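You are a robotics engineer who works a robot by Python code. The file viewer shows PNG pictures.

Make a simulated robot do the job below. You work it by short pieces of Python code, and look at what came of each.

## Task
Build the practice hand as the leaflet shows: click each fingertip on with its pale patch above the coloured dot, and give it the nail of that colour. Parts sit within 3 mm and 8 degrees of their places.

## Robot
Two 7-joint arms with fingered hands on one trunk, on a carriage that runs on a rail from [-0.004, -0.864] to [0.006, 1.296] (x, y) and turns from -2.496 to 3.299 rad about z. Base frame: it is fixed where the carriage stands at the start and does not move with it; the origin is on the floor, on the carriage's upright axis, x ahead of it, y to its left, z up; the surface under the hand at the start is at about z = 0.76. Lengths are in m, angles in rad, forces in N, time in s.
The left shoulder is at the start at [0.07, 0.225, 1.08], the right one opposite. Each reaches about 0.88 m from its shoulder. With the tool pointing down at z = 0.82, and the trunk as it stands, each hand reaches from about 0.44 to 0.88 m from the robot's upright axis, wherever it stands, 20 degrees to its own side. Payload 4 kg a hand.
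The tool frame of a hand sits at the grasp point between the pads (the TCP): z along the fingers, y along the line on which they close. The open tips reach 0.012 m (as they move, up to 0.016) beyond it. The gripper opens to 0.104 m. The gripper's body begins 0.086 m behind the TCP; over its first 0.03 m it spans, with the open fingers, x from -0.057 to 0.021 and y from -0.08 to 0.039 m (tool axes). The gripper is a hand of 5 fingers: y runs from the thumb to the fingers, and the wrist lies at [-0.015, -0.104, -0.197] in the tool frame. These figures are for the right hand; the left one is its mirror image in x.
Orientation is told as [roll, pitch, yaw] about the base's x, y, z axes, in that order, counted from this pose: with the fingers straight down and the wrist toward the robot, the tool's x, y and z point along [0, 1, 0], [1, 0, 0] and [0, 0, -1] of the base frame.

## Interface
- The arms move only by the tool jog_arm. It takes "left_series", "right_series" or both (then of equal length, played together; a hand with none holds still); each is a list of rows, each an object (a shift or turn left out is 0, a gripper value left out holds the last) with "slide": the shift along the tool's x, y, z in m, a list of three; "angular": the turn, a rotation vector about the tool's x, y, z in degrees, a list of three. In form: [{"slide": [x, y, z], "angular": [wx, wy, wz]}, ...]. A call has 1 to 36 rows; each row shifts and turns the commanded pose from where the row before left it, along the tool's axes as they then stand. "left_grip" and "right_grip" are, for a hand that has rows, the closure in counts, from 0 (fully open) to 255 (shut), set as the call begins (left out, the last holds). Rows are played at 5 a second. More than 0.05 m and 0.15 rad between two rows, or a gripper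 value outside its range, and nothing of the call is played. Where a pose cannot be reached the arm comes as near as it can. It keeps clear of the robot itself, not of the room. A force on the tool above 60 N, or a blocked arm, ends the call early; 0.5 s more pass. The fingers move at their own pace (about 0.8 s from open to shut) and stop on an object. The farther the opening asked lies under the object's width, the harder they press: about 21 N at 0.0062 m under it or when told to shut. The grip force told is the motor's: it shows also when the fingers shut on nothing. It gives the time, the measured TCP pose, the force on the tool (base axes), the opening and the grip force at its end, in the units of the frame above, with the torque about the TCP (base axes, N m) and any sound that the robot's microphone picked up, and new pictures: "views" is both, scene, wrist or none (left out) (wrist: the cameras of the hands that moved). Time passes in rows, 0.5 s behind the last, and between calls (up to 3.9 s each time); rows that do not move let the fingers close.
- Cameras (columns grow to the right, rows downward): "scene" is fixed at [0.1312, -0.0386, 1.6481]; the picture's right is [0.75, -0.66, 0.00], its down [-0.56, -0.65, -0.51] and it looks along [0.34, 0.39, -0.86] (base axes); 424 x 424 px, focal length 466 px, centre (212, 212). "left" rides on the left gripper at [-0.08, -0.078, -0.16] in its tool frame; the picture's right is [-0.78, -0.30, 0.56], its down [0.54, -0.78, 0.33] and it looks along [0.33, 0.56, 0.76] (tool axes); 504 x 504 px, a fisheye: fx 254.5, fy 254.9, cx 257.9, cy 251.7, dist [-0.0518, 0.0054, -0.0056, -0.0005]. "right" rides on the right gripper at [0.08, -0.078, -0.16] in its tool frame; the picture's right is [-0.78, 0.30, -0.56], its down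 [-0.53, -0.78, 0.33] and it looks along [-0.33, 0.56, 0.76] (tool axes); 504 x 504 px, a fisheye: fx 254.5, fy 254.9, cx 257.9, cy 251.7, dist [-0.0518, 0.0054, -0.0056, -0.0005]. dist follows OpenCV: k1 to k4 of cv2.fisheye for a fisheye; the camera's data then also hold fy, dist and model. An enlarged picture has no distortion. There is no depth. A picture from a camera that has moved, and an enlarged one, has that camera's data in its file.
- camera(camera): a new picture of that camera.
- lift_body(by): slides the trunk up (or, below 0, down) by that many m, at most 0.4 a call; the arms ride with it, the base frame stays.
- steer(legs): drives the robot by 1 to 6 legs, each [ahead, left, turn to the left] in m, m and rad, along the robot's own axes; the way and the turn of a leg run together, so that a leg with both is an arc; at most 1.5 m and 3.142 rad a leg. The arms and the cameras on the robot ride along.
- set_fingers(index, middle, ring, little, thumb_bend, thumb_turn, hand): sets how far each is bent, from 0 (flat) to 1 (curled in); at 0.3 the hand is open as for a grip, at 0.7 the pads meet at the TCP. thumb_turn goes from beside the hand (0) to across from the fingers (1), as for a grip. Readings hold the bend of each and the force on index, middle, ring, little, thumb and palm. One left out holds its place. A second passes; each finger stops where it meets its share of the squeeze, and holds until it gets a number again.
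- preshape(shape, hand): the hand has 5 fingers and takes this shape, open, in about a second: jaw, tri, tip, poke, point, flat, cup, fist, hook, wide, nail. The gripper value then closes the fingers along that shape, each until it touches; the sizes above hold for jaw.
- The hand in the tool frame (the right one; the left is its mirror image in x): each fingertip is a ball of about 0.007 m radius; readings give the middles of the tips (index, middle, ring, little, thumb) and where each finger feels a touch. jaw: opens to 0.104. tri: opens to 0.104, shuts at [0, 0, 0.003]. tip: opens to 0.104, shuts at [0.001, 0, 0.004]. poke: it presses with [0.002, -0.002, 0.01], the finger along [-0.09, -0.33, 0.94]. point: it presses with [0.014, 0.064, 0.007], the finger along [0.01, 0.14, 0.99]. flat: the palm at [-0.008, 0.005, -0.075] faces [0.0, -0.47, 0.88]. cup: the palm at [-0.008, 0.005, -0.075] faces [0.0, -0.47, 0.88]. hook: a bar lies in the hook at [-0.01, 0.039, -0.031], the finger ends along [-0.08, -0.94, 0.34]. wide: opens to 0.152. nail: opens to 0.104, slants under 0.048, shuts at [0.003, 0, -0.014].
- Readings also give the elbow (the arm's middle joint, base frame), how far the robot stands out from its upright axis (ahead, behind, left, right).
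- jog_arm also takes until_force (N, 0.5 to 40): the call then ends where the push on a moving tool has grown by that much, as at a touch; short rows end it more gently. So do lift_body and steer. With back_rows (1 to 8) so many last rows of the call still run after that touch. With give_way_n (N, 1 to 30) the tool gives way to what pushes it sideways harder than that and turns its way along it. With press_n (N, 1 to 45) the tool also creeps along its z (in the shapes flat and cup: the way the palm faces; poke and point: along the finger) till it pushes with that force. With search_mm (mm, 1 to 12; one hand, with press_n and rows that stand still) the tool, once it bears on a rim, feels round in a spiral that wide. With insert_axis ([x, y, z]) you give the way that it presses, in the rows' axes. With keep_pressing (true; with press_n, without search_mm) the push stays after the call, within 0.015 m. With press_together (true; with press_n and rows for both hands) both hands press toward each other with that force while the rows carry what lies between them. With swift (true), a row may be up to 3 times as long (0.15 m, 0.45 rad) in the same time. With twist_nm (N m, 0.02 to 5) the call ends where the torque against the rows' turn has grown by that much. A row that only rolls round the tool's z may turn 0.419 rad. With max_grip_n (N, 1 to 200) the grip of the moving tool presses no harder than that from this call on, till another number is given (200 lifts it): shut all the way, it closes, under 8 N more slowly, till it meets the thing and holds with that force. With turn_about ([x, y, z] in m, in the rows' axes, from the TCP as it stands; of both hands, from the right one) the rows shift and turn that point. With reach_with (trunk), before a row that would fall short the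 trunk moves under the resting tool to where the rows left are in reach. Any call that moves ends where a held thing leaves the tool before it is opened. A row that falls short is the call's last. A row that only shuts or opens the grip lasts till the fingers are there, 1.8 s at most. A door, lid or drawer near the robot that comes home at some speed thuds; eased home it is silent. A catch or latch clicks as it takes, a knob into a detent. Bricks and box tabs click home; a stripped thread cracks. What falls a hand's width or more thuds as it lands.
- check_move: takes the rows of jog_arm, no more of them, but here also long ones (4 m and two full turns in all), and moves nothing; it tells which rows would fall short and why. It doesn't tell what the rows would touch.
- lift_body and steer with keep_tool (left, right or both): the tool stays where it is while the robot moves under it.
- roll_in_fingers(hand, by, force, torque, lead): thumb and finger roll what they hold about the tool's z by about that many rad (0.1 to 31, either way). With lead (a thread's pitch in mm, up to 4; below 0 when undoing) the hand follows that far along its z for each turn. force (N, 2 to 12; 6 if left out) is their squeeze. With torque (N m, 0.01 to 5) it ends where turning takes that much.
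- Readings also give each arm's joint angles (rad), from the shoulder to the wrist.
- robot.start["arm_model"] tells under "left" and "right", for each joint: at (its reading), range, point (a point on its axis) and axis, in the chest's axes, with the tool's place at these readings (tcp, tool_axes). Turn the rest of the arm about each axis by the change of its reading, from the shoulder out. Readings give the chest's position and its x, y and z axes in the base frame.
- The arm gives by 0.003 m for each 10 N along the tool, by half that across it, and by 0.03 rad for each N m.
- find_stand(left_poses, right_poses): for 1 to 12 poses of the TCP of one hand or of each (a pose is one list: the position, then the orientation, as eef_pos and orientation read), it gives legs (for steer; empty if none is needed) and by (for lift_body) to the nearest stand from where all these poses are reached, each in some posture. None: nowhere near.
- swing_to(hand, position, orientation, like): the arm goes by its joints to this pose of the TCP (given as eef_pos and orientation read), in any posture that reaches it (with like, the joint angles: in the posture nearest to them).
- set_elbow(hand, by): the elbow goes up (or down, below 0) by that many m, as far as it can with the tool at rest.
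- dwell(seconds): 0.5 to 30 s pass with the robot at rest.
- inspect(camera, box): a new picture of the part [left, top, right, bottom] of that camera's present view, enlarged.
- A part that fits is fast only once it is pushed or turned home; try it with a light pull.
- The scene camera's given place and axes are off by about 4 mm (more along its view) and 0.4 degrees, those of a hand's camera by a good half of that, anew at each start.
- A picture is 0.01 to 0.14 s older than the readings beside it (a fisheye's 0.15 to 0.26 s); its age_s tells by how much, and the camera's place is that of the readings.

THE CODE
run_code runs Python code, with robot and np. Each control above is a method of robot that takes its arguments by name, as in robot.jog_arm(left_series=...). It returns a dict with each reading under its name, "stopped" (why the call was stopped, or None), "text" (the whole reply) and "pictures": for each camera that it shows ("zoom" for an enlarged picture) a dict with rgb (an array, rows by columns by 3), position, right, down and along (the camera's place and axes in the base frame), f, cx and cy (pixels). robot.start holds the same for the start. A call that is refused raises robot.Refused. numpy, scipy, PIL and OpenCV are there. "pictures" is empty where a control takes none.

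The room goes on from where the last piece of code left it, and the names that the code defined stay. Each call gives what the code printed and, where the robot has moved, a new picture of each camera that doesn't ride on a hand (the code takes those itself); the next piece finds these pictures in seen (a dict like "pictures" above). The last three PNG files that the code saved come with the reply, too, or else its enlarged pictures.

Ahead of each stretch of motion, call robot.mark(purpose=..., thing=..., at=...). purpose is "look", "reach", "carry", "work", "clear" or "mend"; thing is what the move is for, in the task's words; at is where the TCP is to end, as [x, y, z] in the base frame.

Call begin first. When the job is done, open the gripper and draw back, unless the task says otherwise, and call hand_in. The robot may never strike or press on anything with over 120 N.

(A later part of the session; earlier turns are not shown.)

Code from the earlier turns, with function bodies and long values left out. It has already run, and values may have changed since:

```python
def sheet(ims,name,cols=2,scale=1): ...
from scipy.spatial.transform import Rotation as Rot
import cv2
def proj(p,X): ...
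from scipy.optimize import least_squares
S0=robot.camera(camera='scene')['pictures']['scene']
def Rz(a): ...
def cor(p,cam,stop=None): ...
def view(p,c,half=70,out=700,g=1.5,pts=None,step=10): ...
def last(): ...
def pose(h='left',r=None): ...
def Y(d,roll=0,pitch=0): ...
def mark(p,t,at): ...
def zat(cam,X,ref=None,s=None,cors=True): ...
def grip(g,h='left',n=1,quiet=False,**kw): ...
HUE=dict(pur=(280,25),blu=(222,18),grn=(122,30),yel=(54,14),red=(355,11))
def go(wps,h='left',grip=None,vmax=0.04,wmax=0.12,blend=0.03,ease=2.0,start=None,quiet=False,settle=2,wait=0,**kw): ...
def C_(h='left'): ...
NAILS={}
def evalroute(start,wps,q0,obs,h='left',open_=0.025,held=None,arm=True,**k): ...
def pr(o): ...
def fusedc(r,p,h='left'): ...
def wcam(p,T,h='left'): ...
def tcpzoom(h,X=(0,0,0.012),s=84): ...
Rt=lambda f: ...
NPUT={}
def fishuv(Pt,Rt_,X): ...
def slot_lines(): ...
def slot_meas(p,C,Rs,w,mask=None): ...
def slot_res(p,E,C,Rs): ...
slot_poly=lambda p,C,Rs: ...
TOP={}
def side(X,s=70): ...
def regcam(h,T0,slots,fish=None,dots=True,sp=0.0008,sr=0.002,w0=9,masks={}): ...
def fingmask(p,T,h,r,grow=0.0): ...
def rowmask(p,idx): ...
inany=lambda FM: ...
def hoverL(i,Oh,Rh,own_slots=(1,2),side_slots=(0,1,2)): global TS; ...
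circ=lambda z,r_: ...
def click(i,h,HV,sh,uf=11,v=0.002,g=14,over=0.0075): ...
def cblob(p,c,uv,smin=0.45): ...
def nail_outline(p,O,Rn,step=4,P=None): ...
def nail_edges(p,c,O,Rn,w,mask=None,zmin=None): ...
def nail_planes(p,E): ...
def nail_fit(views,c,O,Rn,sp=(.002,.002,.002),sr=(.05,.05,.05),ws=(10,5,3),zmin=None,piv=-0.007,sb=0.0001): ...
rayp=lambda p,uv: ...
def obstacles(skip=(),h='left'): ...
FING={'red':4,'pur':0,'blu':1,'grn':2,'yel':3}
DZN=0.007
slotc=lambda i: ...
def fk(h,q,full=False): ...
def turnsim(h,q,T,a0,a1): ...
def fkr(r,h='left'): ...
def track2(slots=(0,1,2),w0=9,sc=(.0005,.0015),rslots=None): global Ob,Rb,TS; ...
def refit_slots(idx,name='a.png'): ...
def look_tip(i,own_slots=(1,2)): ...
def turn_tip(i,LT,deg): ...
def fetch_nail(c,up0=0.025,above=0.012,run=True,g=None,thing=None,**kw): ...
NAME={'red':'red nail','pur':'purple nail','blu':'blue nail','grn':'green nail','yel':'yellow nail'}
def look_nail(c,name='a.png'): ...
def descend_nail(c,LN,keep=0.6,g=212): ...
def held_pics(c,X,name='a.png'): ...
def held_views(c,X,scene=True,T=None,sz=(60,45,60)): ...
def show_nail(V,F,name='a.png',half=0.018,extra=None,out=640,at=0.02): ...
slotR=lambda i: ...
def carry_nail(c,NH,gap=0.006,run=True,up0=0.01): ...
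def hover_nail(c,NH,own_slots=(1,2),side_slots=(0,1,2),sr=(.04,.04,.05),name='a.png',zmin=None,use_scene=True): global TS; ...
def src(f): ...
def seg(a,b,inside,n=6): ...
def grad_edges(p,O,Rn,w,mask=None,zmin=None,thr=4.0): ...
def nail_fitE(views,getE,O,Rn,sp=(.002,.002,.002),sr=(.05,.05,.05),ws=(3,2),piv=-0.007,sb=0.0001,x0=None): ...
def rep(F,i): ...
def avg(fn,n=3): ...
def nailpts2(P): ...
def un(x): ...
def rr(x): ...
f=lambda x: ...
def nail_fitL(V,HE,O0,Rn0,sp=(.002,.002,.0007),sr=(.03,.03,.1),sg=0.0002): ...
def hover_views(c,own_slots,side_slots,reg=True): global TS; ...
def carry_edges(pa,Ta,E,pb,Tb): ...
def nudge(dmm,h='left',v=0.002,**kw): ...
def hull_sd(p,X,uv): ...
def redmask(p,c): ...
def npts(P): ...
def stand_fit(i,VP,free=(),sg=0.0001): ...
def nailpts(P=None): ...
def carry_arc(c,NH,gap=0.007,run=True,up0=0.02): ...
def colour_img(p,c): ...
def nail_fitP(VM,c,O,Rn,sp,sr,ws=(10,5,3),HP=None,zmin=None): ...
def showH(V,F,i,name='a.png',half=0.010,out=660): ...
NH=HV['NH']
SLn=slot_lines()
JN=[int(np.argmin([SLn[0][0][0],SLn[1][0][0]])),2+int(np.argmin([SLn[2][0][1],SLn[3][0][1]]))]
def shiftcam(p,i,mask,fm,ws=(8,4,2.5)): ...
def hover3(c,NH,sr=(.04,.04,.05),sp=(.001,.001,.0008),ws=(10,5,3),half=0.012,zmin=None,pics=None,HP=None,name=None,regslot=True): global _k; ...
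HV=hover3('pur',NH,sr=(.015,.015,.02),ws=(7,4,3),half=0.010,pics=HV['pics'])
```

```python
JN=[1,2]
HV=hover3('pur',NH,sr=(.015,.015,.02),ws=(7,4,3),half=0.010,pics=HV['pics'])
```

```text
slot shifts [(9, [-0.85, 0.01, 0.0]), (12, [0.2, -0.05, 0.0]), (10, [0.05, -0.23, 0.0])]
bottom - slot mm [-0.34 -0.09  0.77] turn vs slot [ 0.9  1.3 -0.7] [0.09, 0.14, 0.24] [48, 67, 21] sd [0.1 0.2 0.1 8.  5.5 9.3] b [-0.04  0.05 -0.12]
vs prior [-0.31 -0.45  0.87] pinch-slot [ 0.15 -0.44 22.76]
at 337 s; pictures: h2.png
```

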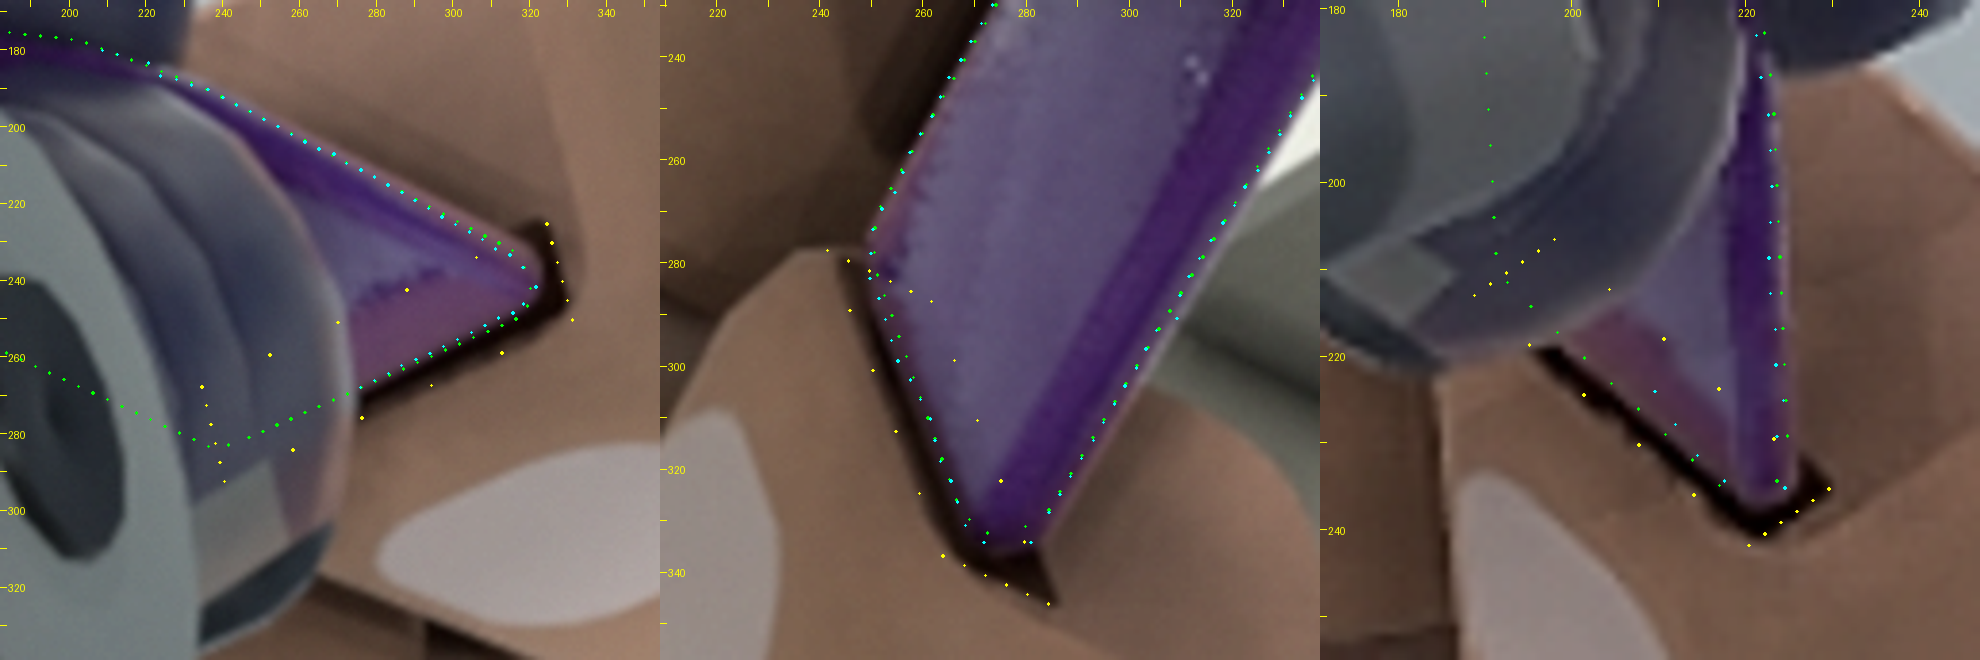

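```python
r=nudge((0.1,0,-12.5),v=0.0025,until_force=2.5)
print({k:r[k] for k in r if k.startswith('left_') and k[5:] in('eef_pos','contact_force','finger forces','touch')},r['left_fingertips'][0],r['left_fingertips'][4])
HV=hover3('pur',NH,sr=(.02,.02,.03),ws=(8,4,3),half=0.016,zmin=slotc(0)[2]+0.001,regslot=False)
```

```text
!! stopped in row 9 (left hand): the force on the tool changed by as much as was asked; the commanded pose now lies on the row's line, as far along as the tool got []
moved [-1.5  0.8 -8.8] err [-1.67  0.82  2.24] F [0.15, 0.11, 2.35] stop stopped in row 9 (left hand): the force on the tool changed by as much as was asked; the commanded pose now lies on the row's line, as far along as the tool got heard None ff 
{'left_eef_pos': [0.4391, 0.3898, 0.9902], 'left_contact_force': [-0.9, -0.8, 0.3], 'left_finger forces': [7.0, 0.0, 0.0, 0.0, 6.9, 0.0], 'left_touch': [[-0.0023, 0.0019, 0.0043], None, None, None, [-0.0012, -0.0001, 0.0037]]} [-0.0014, 0.0064, 0.0048] [-0.0012, -0.0058, 0.0028]
slot shifts [(0, [0.0, 0.0, 0.0]), (0, [0.0, 0.0, 0.0]), (0, [0.0, 0.0, 0.0])]
bottom - slot mm [-0.62 -0.31 -9.15] turn vs slot [ 0.9  0.5 -0.4] [0.06, 0.1, 0.16] [17, 16, 8] sd [ 0.2  0.2  0.2 17.6 13.7 27.8] b [ 0.01 -0.   -0.01]
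vs prior [-0.4  -0.49  0.63] pinch-slot [-0.43 -0.67 12.85]
at 339 s; pictures: scene, h0.png
```

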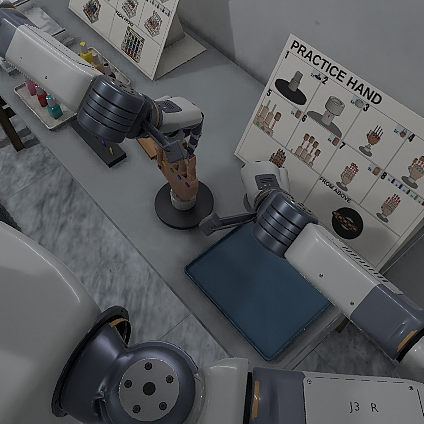

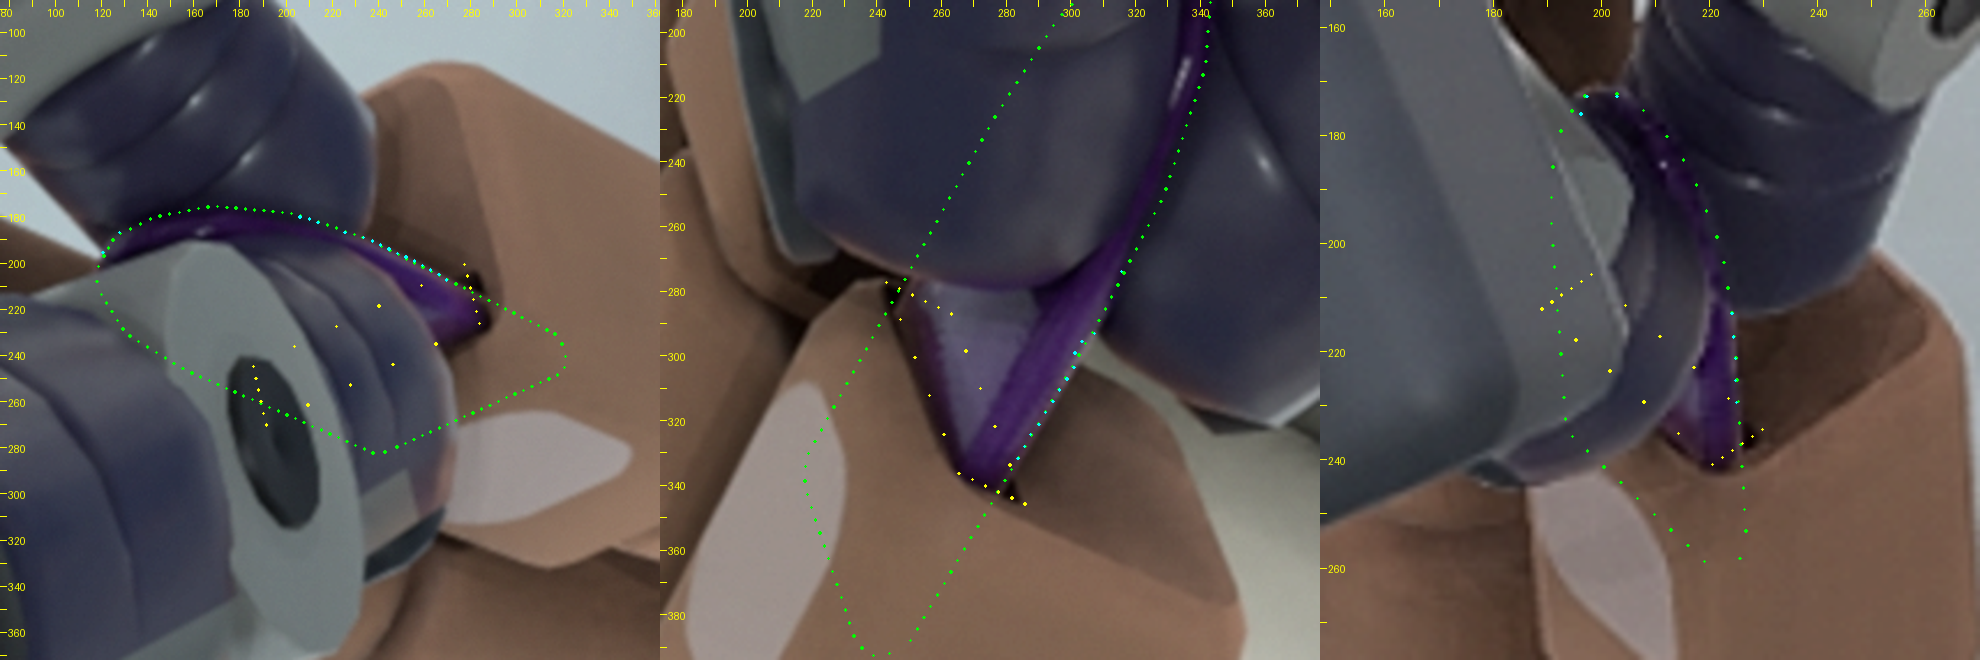

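```python
NPUT['pur']=slotc(0)+[0,0,0.0195];PN_=np.array([-0.0005,0,0.004])
for k in('blu','grn','yel'): NAILS[k]=NAILS[k]+[-0.001,0,0]
def fetch_arc(c,run=True,g=205,wait=2,above=0.012):
    Rk=Y(-1.0);Pg=NAILS[c]-[0,0,DZN]-Rk@PN_;st=C_('left');rv=Rot.from_matrix(Rk@st[1].T).as_rotvec();Rt=lambda f:Rot.from_rotvec(rv*f).as_matrix()@st[1];best=None;obs=obstacles((c,),'left');q0=last()['left_joint angles']
    for zt in(1.035,1.045,1.055,1.065,1.075):
        if zt<st[0][2]+0.03: continue
        for ym in(0.51,0.54,0.57):
            for xm in(0.43,0.41):
                for dz in(0,-0.02):
                    w=[(np.r_[st[0][:2],zt],Rt(0.02)),(np.array([xm,ym,zt+dz]),Rt(0.35)),(Pg+[0,0,above+0.025],Rt(0.97)),(Pg+[0,0,above],Rk)]
                    o=evalroute(st,w,q0,obs,'left',0.02,None,False,vmax=0.04,ease=3);cst=o['len']+40*max(0,-o['slack'])
                    if best is None or cst<best[0]: best=(cst,w)
    w=best[1];o=evalroute(st,w,q0,obs,'left',0.02,None,True,vmax=0.04,ease=3);print(pr(o),np.round([x[0] for x in w],3).tolist())
    if run:
        assert o['slack']>-0.004 and o['arm'][0]>25 and o['err']<0.002
        mark('reach',NAME[c],Pg);return go(w,'left',grip=g,vmax=0.04,ease=3,wait=wait)
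    return w
def stand_views(i):
    X=slotc(i)+[0,0,0.008];return [avg(lambda:side(X,50 if i==4 else 70),3),avg(lambda:cor(zat('scene',X,ref=S0,s=60),'scene'),3)]
def stand_check(c,V=None,x0=(0,0,0),name='b.png',ws=(16,8,4,3),masks=None):
    i=FING[c];V=V or stand_views(i);PN=nailpts();x=np.r_[np.zeros(3),np.radians(x0),np.zeros(len(V))]
    def un(x): R_=slotR(i)@Rot.from_rotvec(x[3:6]).as_matrix();return slotc(i)+x[:3]+R_[:,2]*0.0195,R_
    for w in ws:
        Es=[nail_edges(p,c,*un(x),w*p['f']/np.linalg.norm(slotc(i)-p['position'])/5000,masks[j] if masks else None,slotc(i)[2]+0.002) for j,p in enumerate(V)]
        def rr(x): O_,R_=un(x);return [hull_sd(p,O_+PN@R_.T,E[:,:2])-x[6+j] for j,(p,E) in enumerate(zip(V,Es))]
        s=least_squares(lambda x:np.r_[np.concatenate(rr(x))/0.00015,x[:3]/[.0004,.0004,.001],x[3:6]/[.06,.15,.05],x[6:]/0.0001],x,loss='soft_l1',x_scale=1e-3);x=s.x
    O_,R_=un(x);print(c,'mouth off',np.round(x[:3]*1e3,2),'turn',np.round(np.degrees(x[3:6]),1),'top-slot',np.round((O_-slotc(i))*1e3,1),'rms',[round(float(e.std())*1e3,2) for e in rr(x)],[len(E) for E in Es])
    X=slotc(i)+[0,0,0.008];ims=[view(p_,proj(p_,X),int(0.018*p_['f']/np.linalg.norm(X-p_['position'])),660,pts=[(nail_outline(p_,O_,R_)[:,:2],'lime'),(slot_poly(p_,*TOP[i]),'yellow'),(Es[j][:,:2],'cyan')]) for j,p_ in enumerate(V)]
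    if name: sheet(ims,name,len(V),1)
    return dict(O=O_,R=R_,ims=ims,x=x)
w=fetch_arc('blu',run=False)
```

```text
n 15 len 0.44 slack 0.5 hand (np.float64(7.0), 'pur', 46, 1.5) arm (np.float64(133.2), 'otherhand') qm 0.30 err 0.000 elbow [0.03 0.83 1.12] q [ 1.45  1.16 -1.87  1.98  0.88 -0.69  0.8 ] [[0.441, 0.389, 1.035], [0.43, 0.51, 1.035], [0.407, 0.677, 0.83], [0.407, 0.677, 0.805]]
at 339 s; pictures: scene
```

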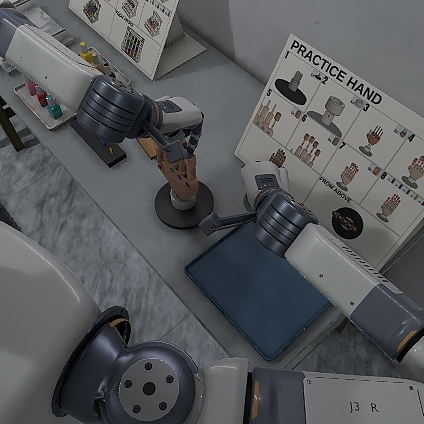

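```python
r=fetch_arc('blu')
LN=look_nail('blu')
S=stand_check('pur',name=None)
sheet([LN['im'].resize((660,660))]+S['ims'],'a.png',3,1)
```

```text
n 15 len 0.44 slack 0.5 hand (np.float64(7.0), 'pur', 46, 1.5) arm (np.float64(133.2), 'otherhand') qm 0.30 err 0.000 elbow [0.03 0.83 1.12] q [ 1.45  1.16 -1.87  1.98  0.88 -0.69  0.8 ] [[0.441, 0.389, 1.035], [0.43, 0.51, 1.035], [0.407, 0.677, 0.83], [0.407, 0.677, 0.805]]
t 344.1 stop None pos [0.406, 0.676, 0.8057] ori [-0.002, -0.004, -0.017] F [-0.5, -0.2, -0.3] T [-0.01, 0.02, 0.0] w 0.0201 0.0
  ff [0.0, 0.0, 0.0, 0.0, 0.0, 0.1] bend [0.61, 0.93, 0.95, 0.96, 0.62, 1.0] q [1.435, 1.169, -1.829, 1.993, 0.892, -0.716, 0.784] elbow [0.0292, 0.8312, 1.1086] chest 1.1335
  tips [[0.0009, 0.0169, 0.0032], [0.0096, -0.0048, -0.0475], [0.0251, -0.0072, -0.0549], [0.0367, -0.0082, -0.0612], [-0.0001, -0.0183, 0.0031]]
   left_mean force [0.21, 0.23, -0.18]
  err mm [-1.23 -1.08  0.98] deg [-0.12 -0.23  0.03]
blu vs map [-0.1 -0.1  0. ] grasp pt in tool [ 0.1  0.7 16.5] tips mid [ 0.4 -0.7  3.2] [0.09] 29
pur mouth off [-0.16  0.27  0.46] turn [ 0.9 -0.7 -0.2] top-slot [-0.4 -0.  20. ] rms [0.09, 0.11] [64, 23]
at 344 s; pictures: scene, a.png
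```

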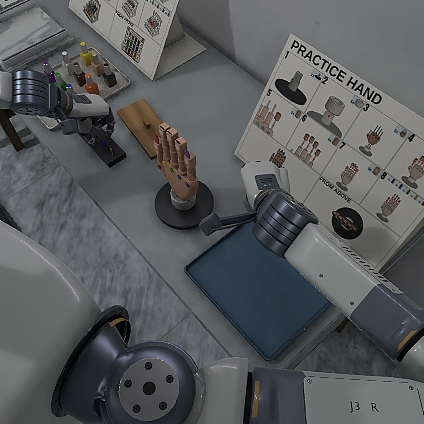

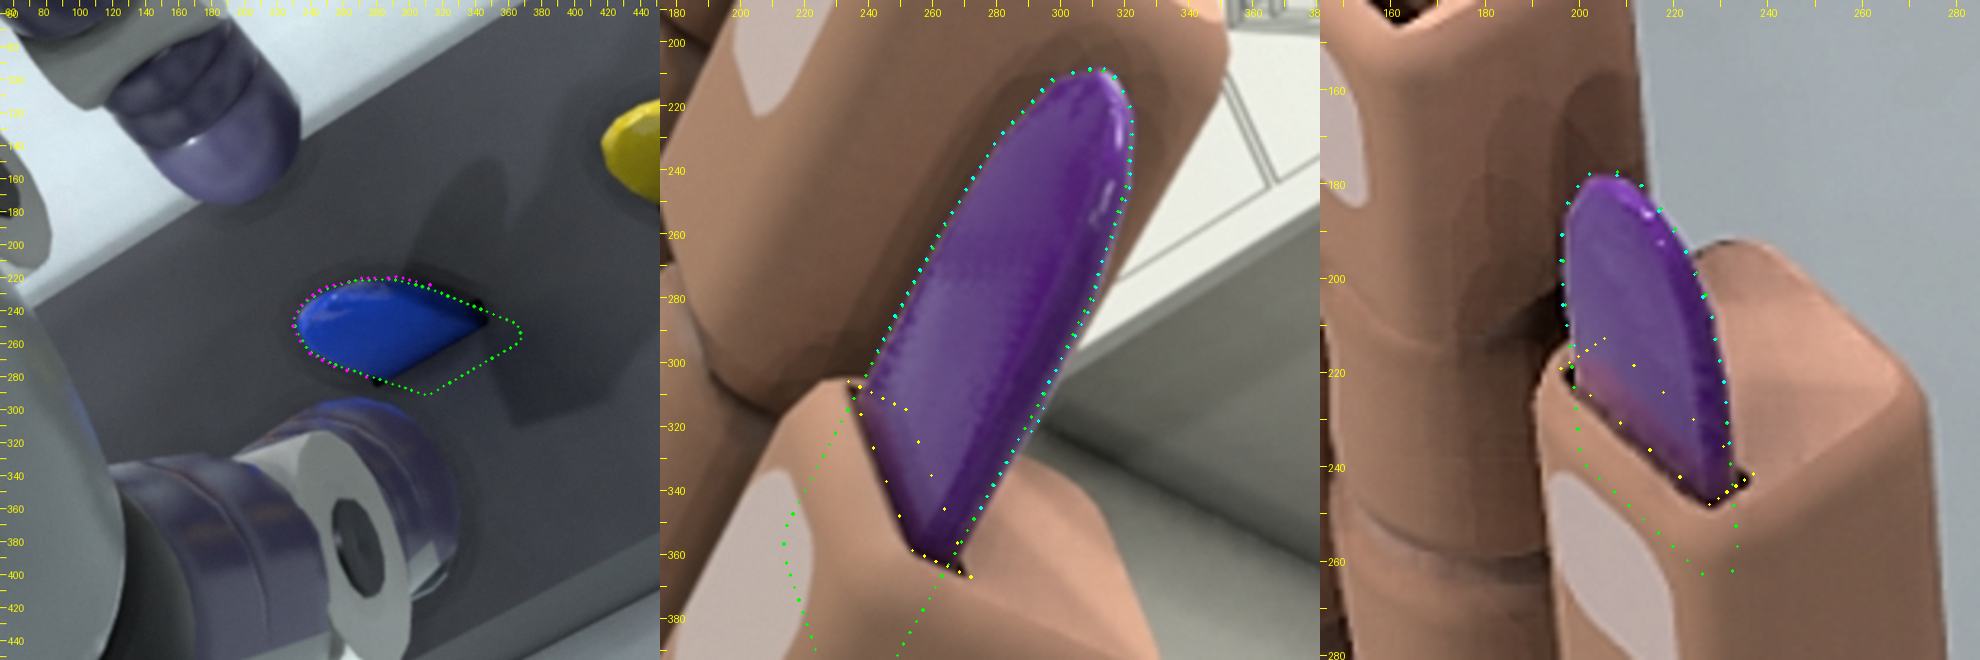

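```python
NPUT['pur']=S['O']
LN=descend_nail('blu',LN,keep=0.6,g=212)
```

```text
t 345.1 stop None pos [0.4068, 0.678, 0.7913] ori [-0.002, -0.002, -0.017] F [0.3, -0.3, -0.5] T [-0.01, -0.01, 0.02] w 0.0169 0.0
  ff [0.0, 0.0, 0.0, 0.0, 0.1, 0.0] bend [0.62, 0.93, 0.95, 0.96, 0.63, 1.0] q [1.405, 1.155, -1.831, 1.972, 0.86, -0.695, 0.801] elbow [0.0332, 0.8287, 1.1019] chest 1.1335
  tips [[-0.0004, 0.0156, 0.0045], [0.0096, -0.0048, -0.0475], [0.0251, -0.0072, -0.0549], [0.0367, -0.0082, -0.0612], [-0.0009, -0.0175, 0.0037]]
   left_mean force [0.31, 0.13, -0.22]
  err mm [-0.67  0.84 -1.31] deg [-0.12 -0.11  0.03]
blu vs map [-1.3  0.1  0. ] grasp pt in tool [-0.5 -1.2  2.6] tips mid [-0.6 -1.   4.1] [0.09] 35
at 345 s; pictures: scene, a.png
```

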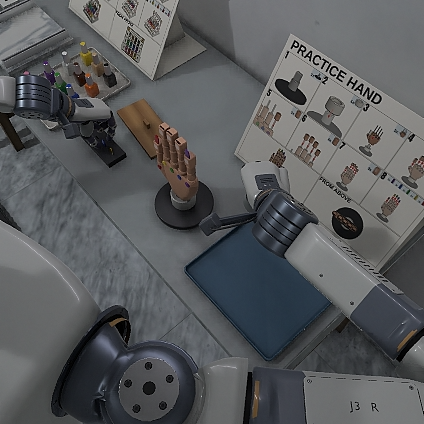

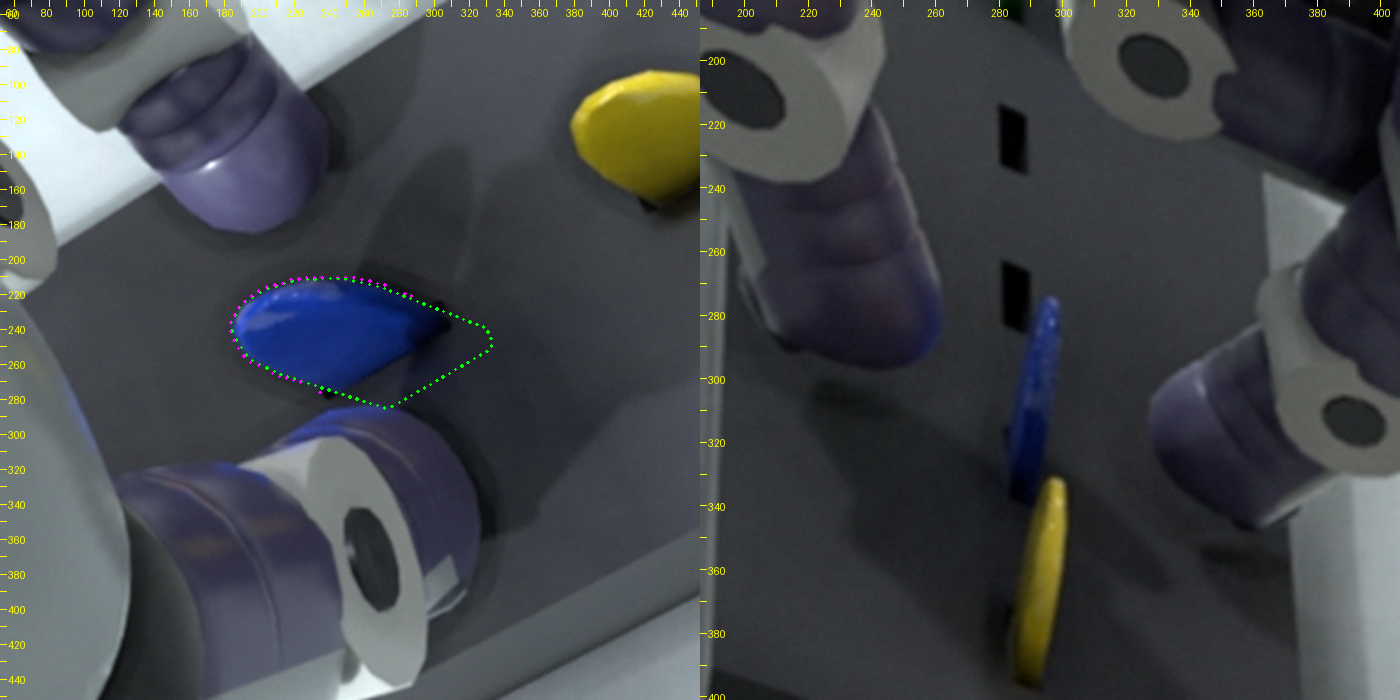

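```python
def pinch_lift(c):
    r=grip(255,'left',max_grip_n=8);ff=r['left_finger forces'];assert min(ff[0],ff[4])>3 and np.linalg.norm(r['left_mean force'])<2.5
    mark('carry',NAME[c],slotc(FING[c])+[0,0,0.016])
    r=nudge((0,0,24),v=0.008,settle=2);ft=np.array(last()['left_fingertips']);print(ft[0],ft[4],last()['left_touch'])
    X=NAILS[c]+[0,0,0.010];T,V=held_views(c,X,scene=False,sz=(64,45,60))
    O0=T[0]+T[1]@np.array([0.0003,(ft[0,1]+ft[4,1])/2,-0.0031]);Rn0=T[1]@Rz(0.06)@np.array([[0,1,0],[1,0,0],[0,0,-1.]])
    VM=[(V[0],inany(fingmask(V[0],T,'left',last(),-0.0005)[1:]),0.00015),(V[1],inany(fingmask(V[1],T,'left',last(),-0.0005)[1:]),0.0004)]
    F=nail_fit(VM,c,O0,Rn0,sp=(.0012,.0008,.0004),sr=(.04,.05,.08),ws=(14,8,4,3))
    NH=(T[1].T@(F['O']-T[0]),T[1].T@F['R']);print(np.round(NH[0]*1e3,2),np.round(NH[1],3).tolist(),F['rms'],np.round(F['sd']*1e3,1))
    show_nail(V,F,'a.png',0.022,at=0.016,out=700);return NH
NH=pinch_lift('blu')
```

```text
t 346.7 stop None pos [0.4069, 0.6783, 0.7916] ori [-0.002, -0.004, -0.016] F [0.4, 0.3, 0.0] T [0.0, -0.01, 0.05] w 0.0003 8.1
  ff [7.6, 0.0, 0.0, 0.1, 7.3, 0.1] bend [0.7, 0.96, 0.98, 1.0, 0.7, 1.0] q [1.405, 1.157, -1.831, 1.972, 0.859, -0.695, 0.801] elbow [0.0332, 0.8287, 1.1019] chest 1.1335
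  tips [[-0.0021, 0.0049, 0.0038], [0.0089, -0.0036, -0.052], [0.0245, -0.0075, -0.0603], [0.0353, -0.008, -0.0674], [0.0005, -0.0069, 0.0031]]
   left_mean force [0.08, 0.12, 0.2]
   left_touch [[-0.0019, -0.0001, 0.0039], None, None, None, [0.0, -0.0017, 0.0029]]
moved [ 0.2 -0.4 23.6] err [-0.37  0.74 -1.41] F [-0.21, -0.44, 0.0] stop None heard None ff 
[-0.0021  0.0049  0.0038] [ 0.0005 -0.0069  0.0031] [[-0.0014, -0.0002, 0.004], None, None, None, [-0.001, -0.002, 0.0033]]
[-0.73 -0.64 -3.1 ] [[-0.101, 0.995, -0.005], [0.993, 0.102, 0.059], [0.059, 0.001, -0.998]] [0.1, 0.31] [ 0.3  0.3  0.4 36.7 22.1 46.2]
at 348 s; pictures: scene, a.png
```

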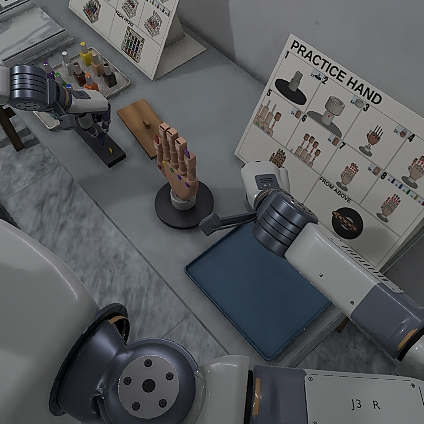

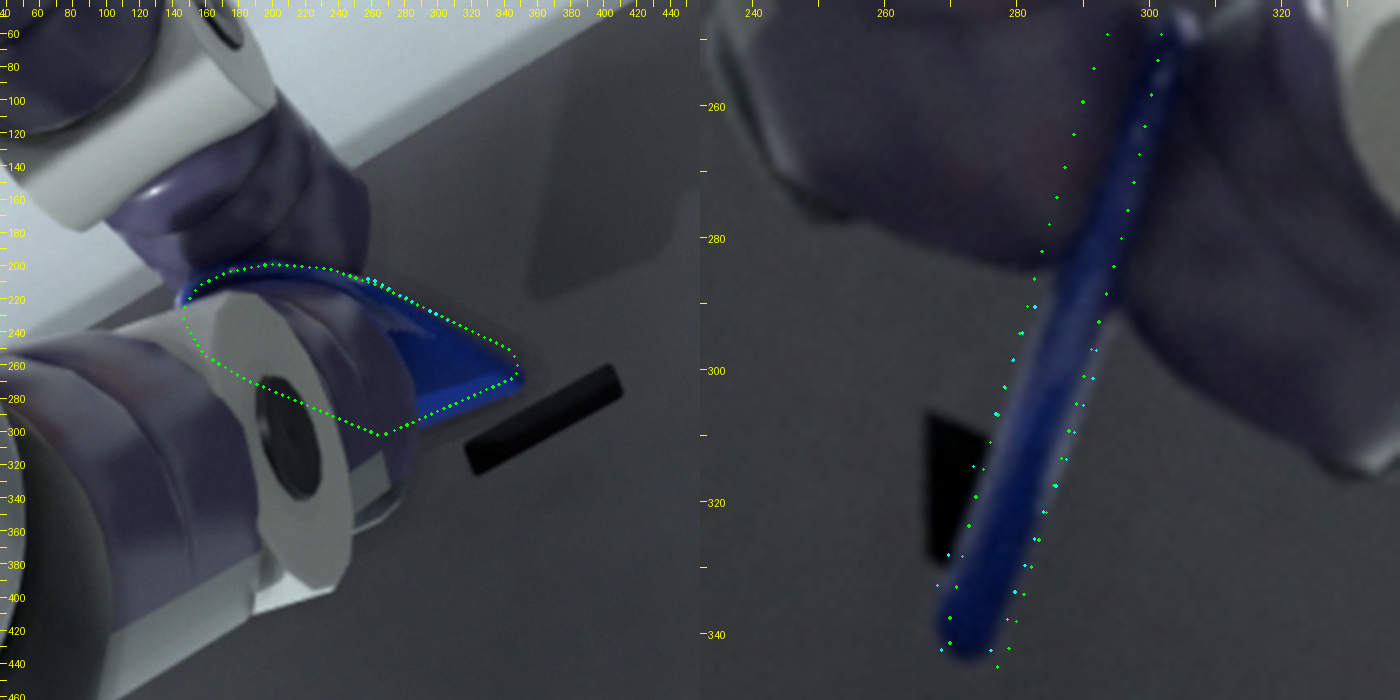

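```python
SAT=[0.25,0.3]
def colour_img(p,c):
    rgb=cv2.GaussianBlur(p['rgb'],(0,0),0.7).astype(np.float32);hsv=cv2.cvtColor(rgb/255,cv2.COLOR_RGB2HSV);h,w=HUE[c]
    return np.clip(1.6-abs((hsv[...,0]-h+180)%360-180)/w*0.8,0,1)*np.clip((hsv[...,1]-SAT[0])/SAT[1],0,1)
def held_fit(c):
    SAT[:]=[0.25,0.3];ft=np.array(last()['left_fingertips'])
    X=NAILS[c]+[0,0,0.010];T,V=held_views(c,X,scene=False,sz=(64,45,60))
    O0=T[0]+T[1]@np.array([0.0003,(ft[0,1]+ft[4,1])/2,-0.0031]);Rn0=T[1]@Rz(0.08)@np.array([[0,1,0],[1,0,0],[0,0,-1.]])@Rot.from_rotvec([0,0.05,0]).as_matrix()
    VM=[(V[0],inany(fingmask(V[0],T,'left',last(),-0.0005)[1:]),0.00015),(V[1],inany(fingmask(V[1],T,'left',last(),-0.0005)[1:]),0.0004)]
    Ts=(T[0],T[1]);F=nail_fitP(VM,c,O0,Rn0,np.array((.0012,.0012,.0004)),np.array((.04,.07,.1)),(14,8,4,3))
    NH=(T[1].T@(F['O']-T[0]),T[1].T@F['R']);print(np.round(NH[0]*1e3,2),np.round(NH[1],3).tolist(),F['rms'],[len(E) for E in F['Es']],np.round(F['sd']*1e3,1))
    show_nail(V,F,'a.png',0.022,at=0.016,out=700);return NH
NH=held_fit('blu')
```

```text
[-0.36  0.45 -2.7 ] [[-0.155, 0.988, 0.008], [0.981, 0.153, 0.118], [0.116, 0.026, -0.993]] [0.08, 0.44] [62, 26] [ 0.1  0.1  0.2  7.7  6.  15. ]
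at 348 s; pictures: a.png
```

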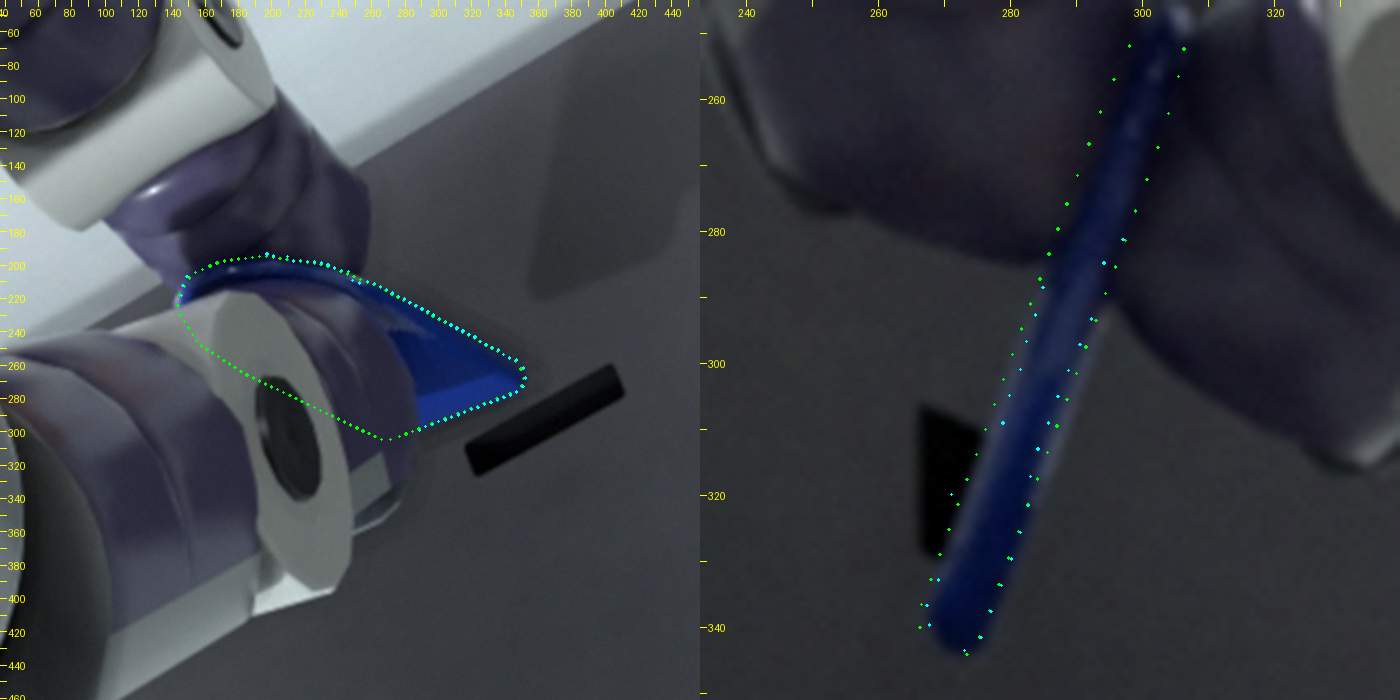

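```python
r=carry_arc('blu',NH)
SAT[:]=[0.1,0.15]
HV=hover3('blu',NH,ws=(14,8,4,3),half=0.014)
```

```text
n 14 len 0.37 slack 0.1 hand (np.float64(19.4), 'tip3', 99, 10.0) arm (np.float64(172.8), 'otherhand') qm 0.27 err 0.000 elbow [0.23 0.72 1.22] q [ 1.82  0.48 -1.57  2.19  1.05 -1.49  1.53] [[0.407, 0.673, 0.837], [0.43, 0.5, 1.03], [0.439, 0.417, 1.045], [0.441, 0.414, 1.027]] [ 0.5 -6.8  6.7]
t 351.8 stop None pos [0.4418, 0.4159, 1.0282] ori [0.009, -0.119, 0.115] F [0.0, 0.0, -0.5] T [0.02, -0.01, 0.02] w 0.0003 8.1
  ff [7.5, 0.0, 0.1, 0.0, 7.6, 0.0] bend [0.7, 1.0, 1.0, 1.0, 0.7, 1.0] q [1.817, 0.48, -1.573, 2.19, 1.049, -1.492, 1.525] elbow [0.2311, 0.7229, 1.2189] chest 1.1423
  tips [[-0.0021, 0.0049, 0.0038], [0.0086, -0.0023, -0.0593], [0.0245, -0.0048, -0.0657], [0.0369, -0.007, -0.0705], [-0.0003, -0.0069, 0.0028]]
   left_mean force [-0.1, 0.06, -0.07]
   left_touch [[-0.0026, 0.0007, 0.0041], None, None, None, [-0.0006, -0.0009, 0.002]]
  err mm [0.71 1.8  1.24] deg [ 0.05 -0.02 -0.15]
slot shifts [(24, [-0.33, 0.72, 0.01]), (24, [-0.12, -0.2, -0.0]), (24, [-0.0, -0.03, 0.03])]
bottom - slot mm [0.36 1.47 8.72] turn vs slot [ 2.8 -0.3 -3. ] [0.13, 0.24, 0.32] [33, 63, 17] sd [ 0.1  0.2  0.1 11.7  6.5 14.5] b [-0.    0.11  0.06]
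vs prior [-0.55 -1.45  1.16] pinch-slot [ 0.21  0.39 30.69]
at 352 s; pictures: scene, h1.png
```

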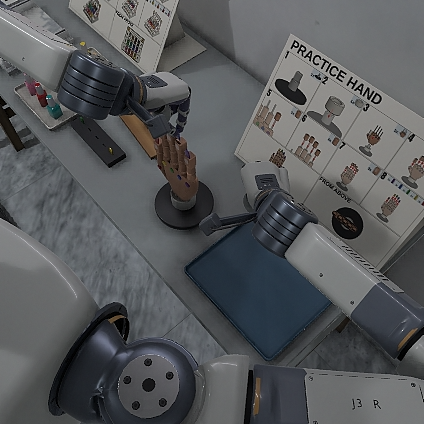

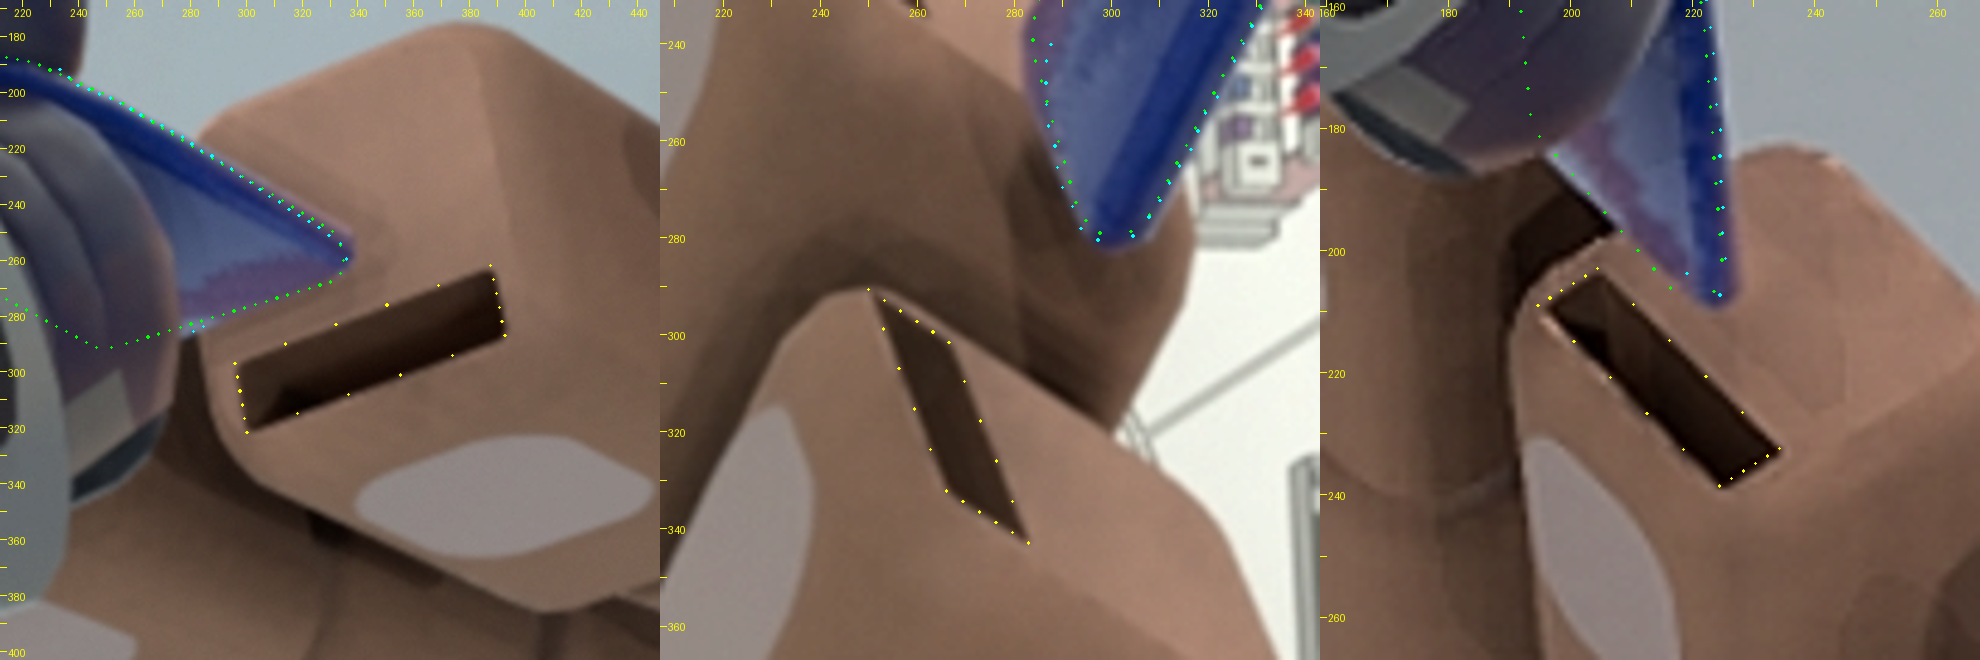

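```python
print(HUE);HUE0=dict(HUE);HUE['blu']=(275,48);SAT[:]=[0.07,0.12]
HV=hover3('blu',NH,ws=(14,8,4,3),half=0.016,pics=HV['pics'])
```

```text
{'pur': (280, 25), 'blu': (222, 18), 'grn': (122, 30), 'yel': (54, 14), 'red': (355, 11)}
slot shifts [(24, [-0.33, 0.72, 0.01]), (24, [-0.12, -0.2, -0.0]), (24, [-0.0, -0.03, 0.03])]
bottom - slot mm [0.31 1.35 8.22] turn vs slot [ 1.2  0.  -0.8] [0.1, 0.13, 0.26] [47, 65, 23] sd [ 0.1  0.2  0.1  9.4  5.6 10.3] b [ 0.01 -0.05  0.02]
vs prior [-0.4  -0.95  0.69] pinch-slot [ 0.35  0.89 30.22]
at 352 s; pictures: h2.png
```

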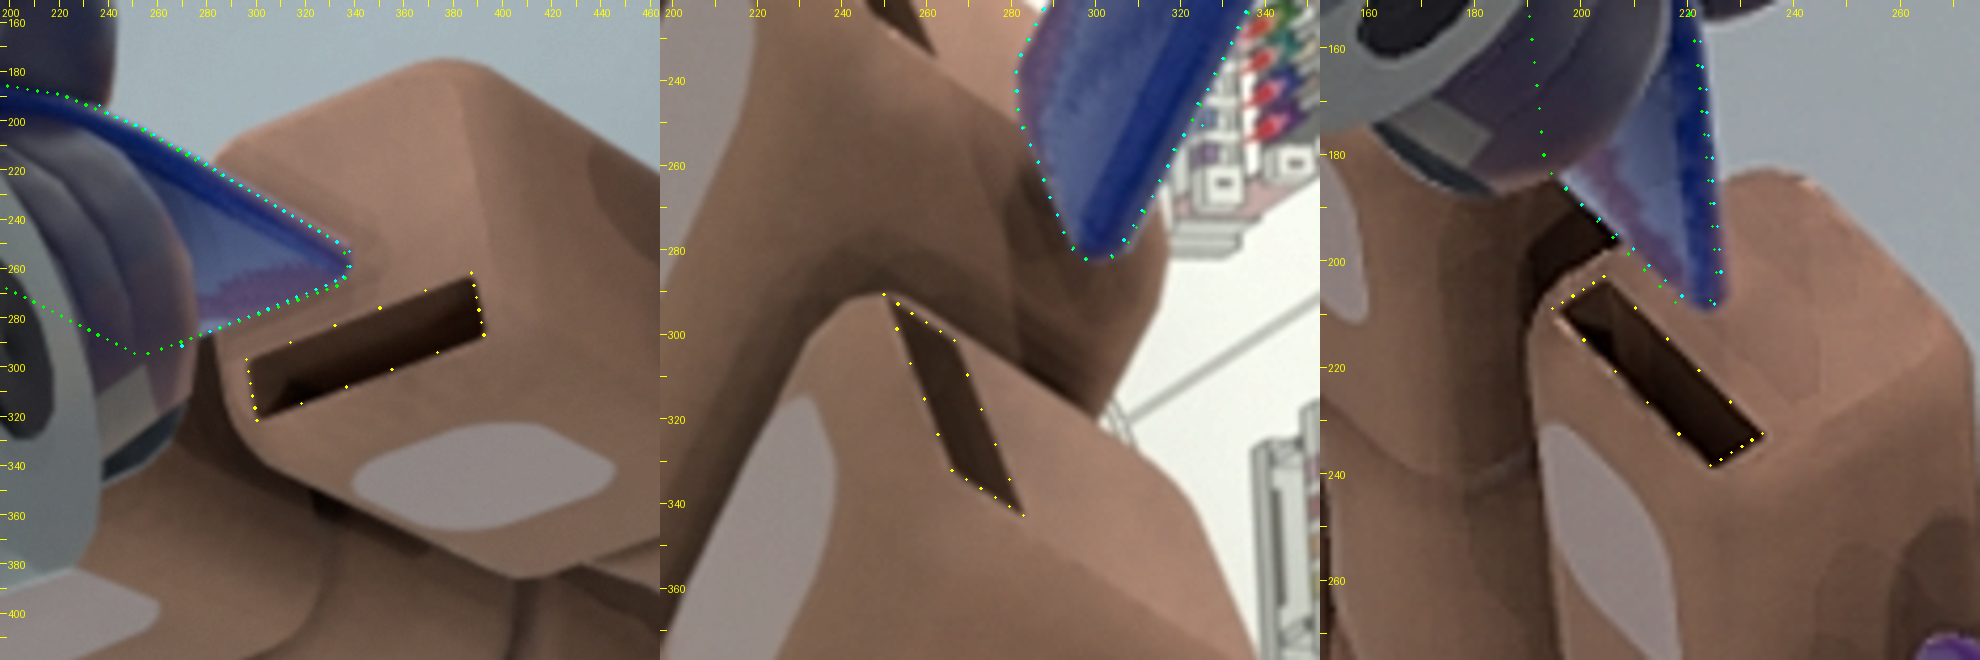

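```python
NH=HV['NH']
r=nudge((-0.25,-1.0,-6.0),v=0.003,settle=2)
HV=hover3('blu',NH,sr=(.015,.015,.02),ws=(8,4,3),half=0.011)
```

```text
moved [ 0.  -1.1 -6.5] err [0.96 1.7  0.74] F [0.02, -0.23, 0.23] stop None heard None ff 
slot shifts [(13, [-0.31, -0.13, -0.02]), (19, [0.11, 0.01, 0.04]), (14, [0.06, -0.15, 0.03])]
bottom - slot mm [ 0.67 -0.45  1.88] turn vs slot [ 0.4 -0.5  0.9] [0.08, 0.13, 0.13] [45, 66, 25] sd [0.1 0.2 0.1 8.9 5.3 9.8] b [-0.02  0.04 -0.  ]
vs prior [ 0.29 -0.38 -0.34] pinch-slot [ 0.46 -0.62 23.88]
at 353 s; pictures: scene, h0.png
```

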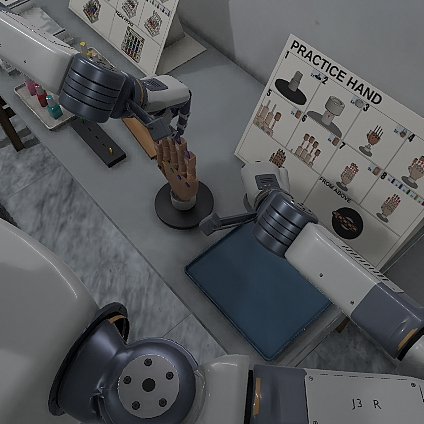

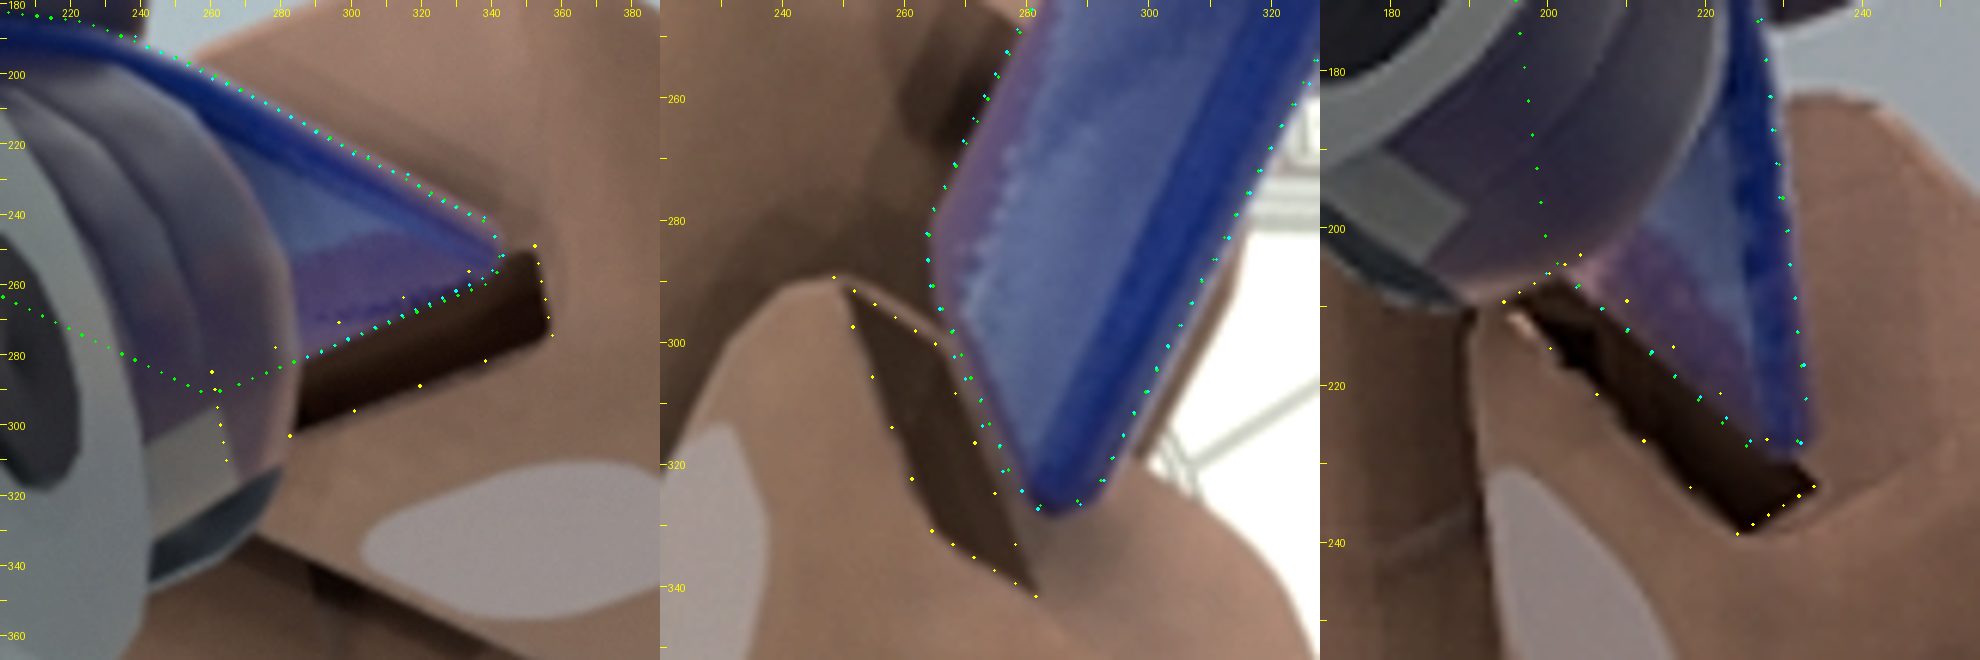

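```python
mark('work',NAME['blu'],pose('left')[0]+[-0.0006,0.0004,-0.011])
r=nudge((-0.55,0.55,-1.2),v=0.002,settle=2)
HV=hover3('blu',NH,sr=(.015,.015,.02),ws=(8,4,3),half=0.010)
```

```text
moved [-0.4 -0.6 -1.8] err [1.11 0.55 0.14] F [-0.08, -0.56, -0.2] stop None heard None ff 
slot shifts [(9, [0.11, 0.29, -0.0]), (14, [0.14, -0.01, 0.03]), (14, [-0.45, -0.73, 0.0])]
bottom - slot mm [ 0.52 -0.75  0.15] turn vs slot [ 0.7 -0.8  0.8] [0.18, 0.12, 0.35] [46, 64, 23] sd [ 0.1  0.2  0.1 10.3  6.5 13.1] b [ 0.    0.07 -0.17]
vs prior [-0.02 -0.59 -0.22] pinch-slot [ 0.18 -1.03 22.15]
at 354 s; pictures: scene, h1.png
```

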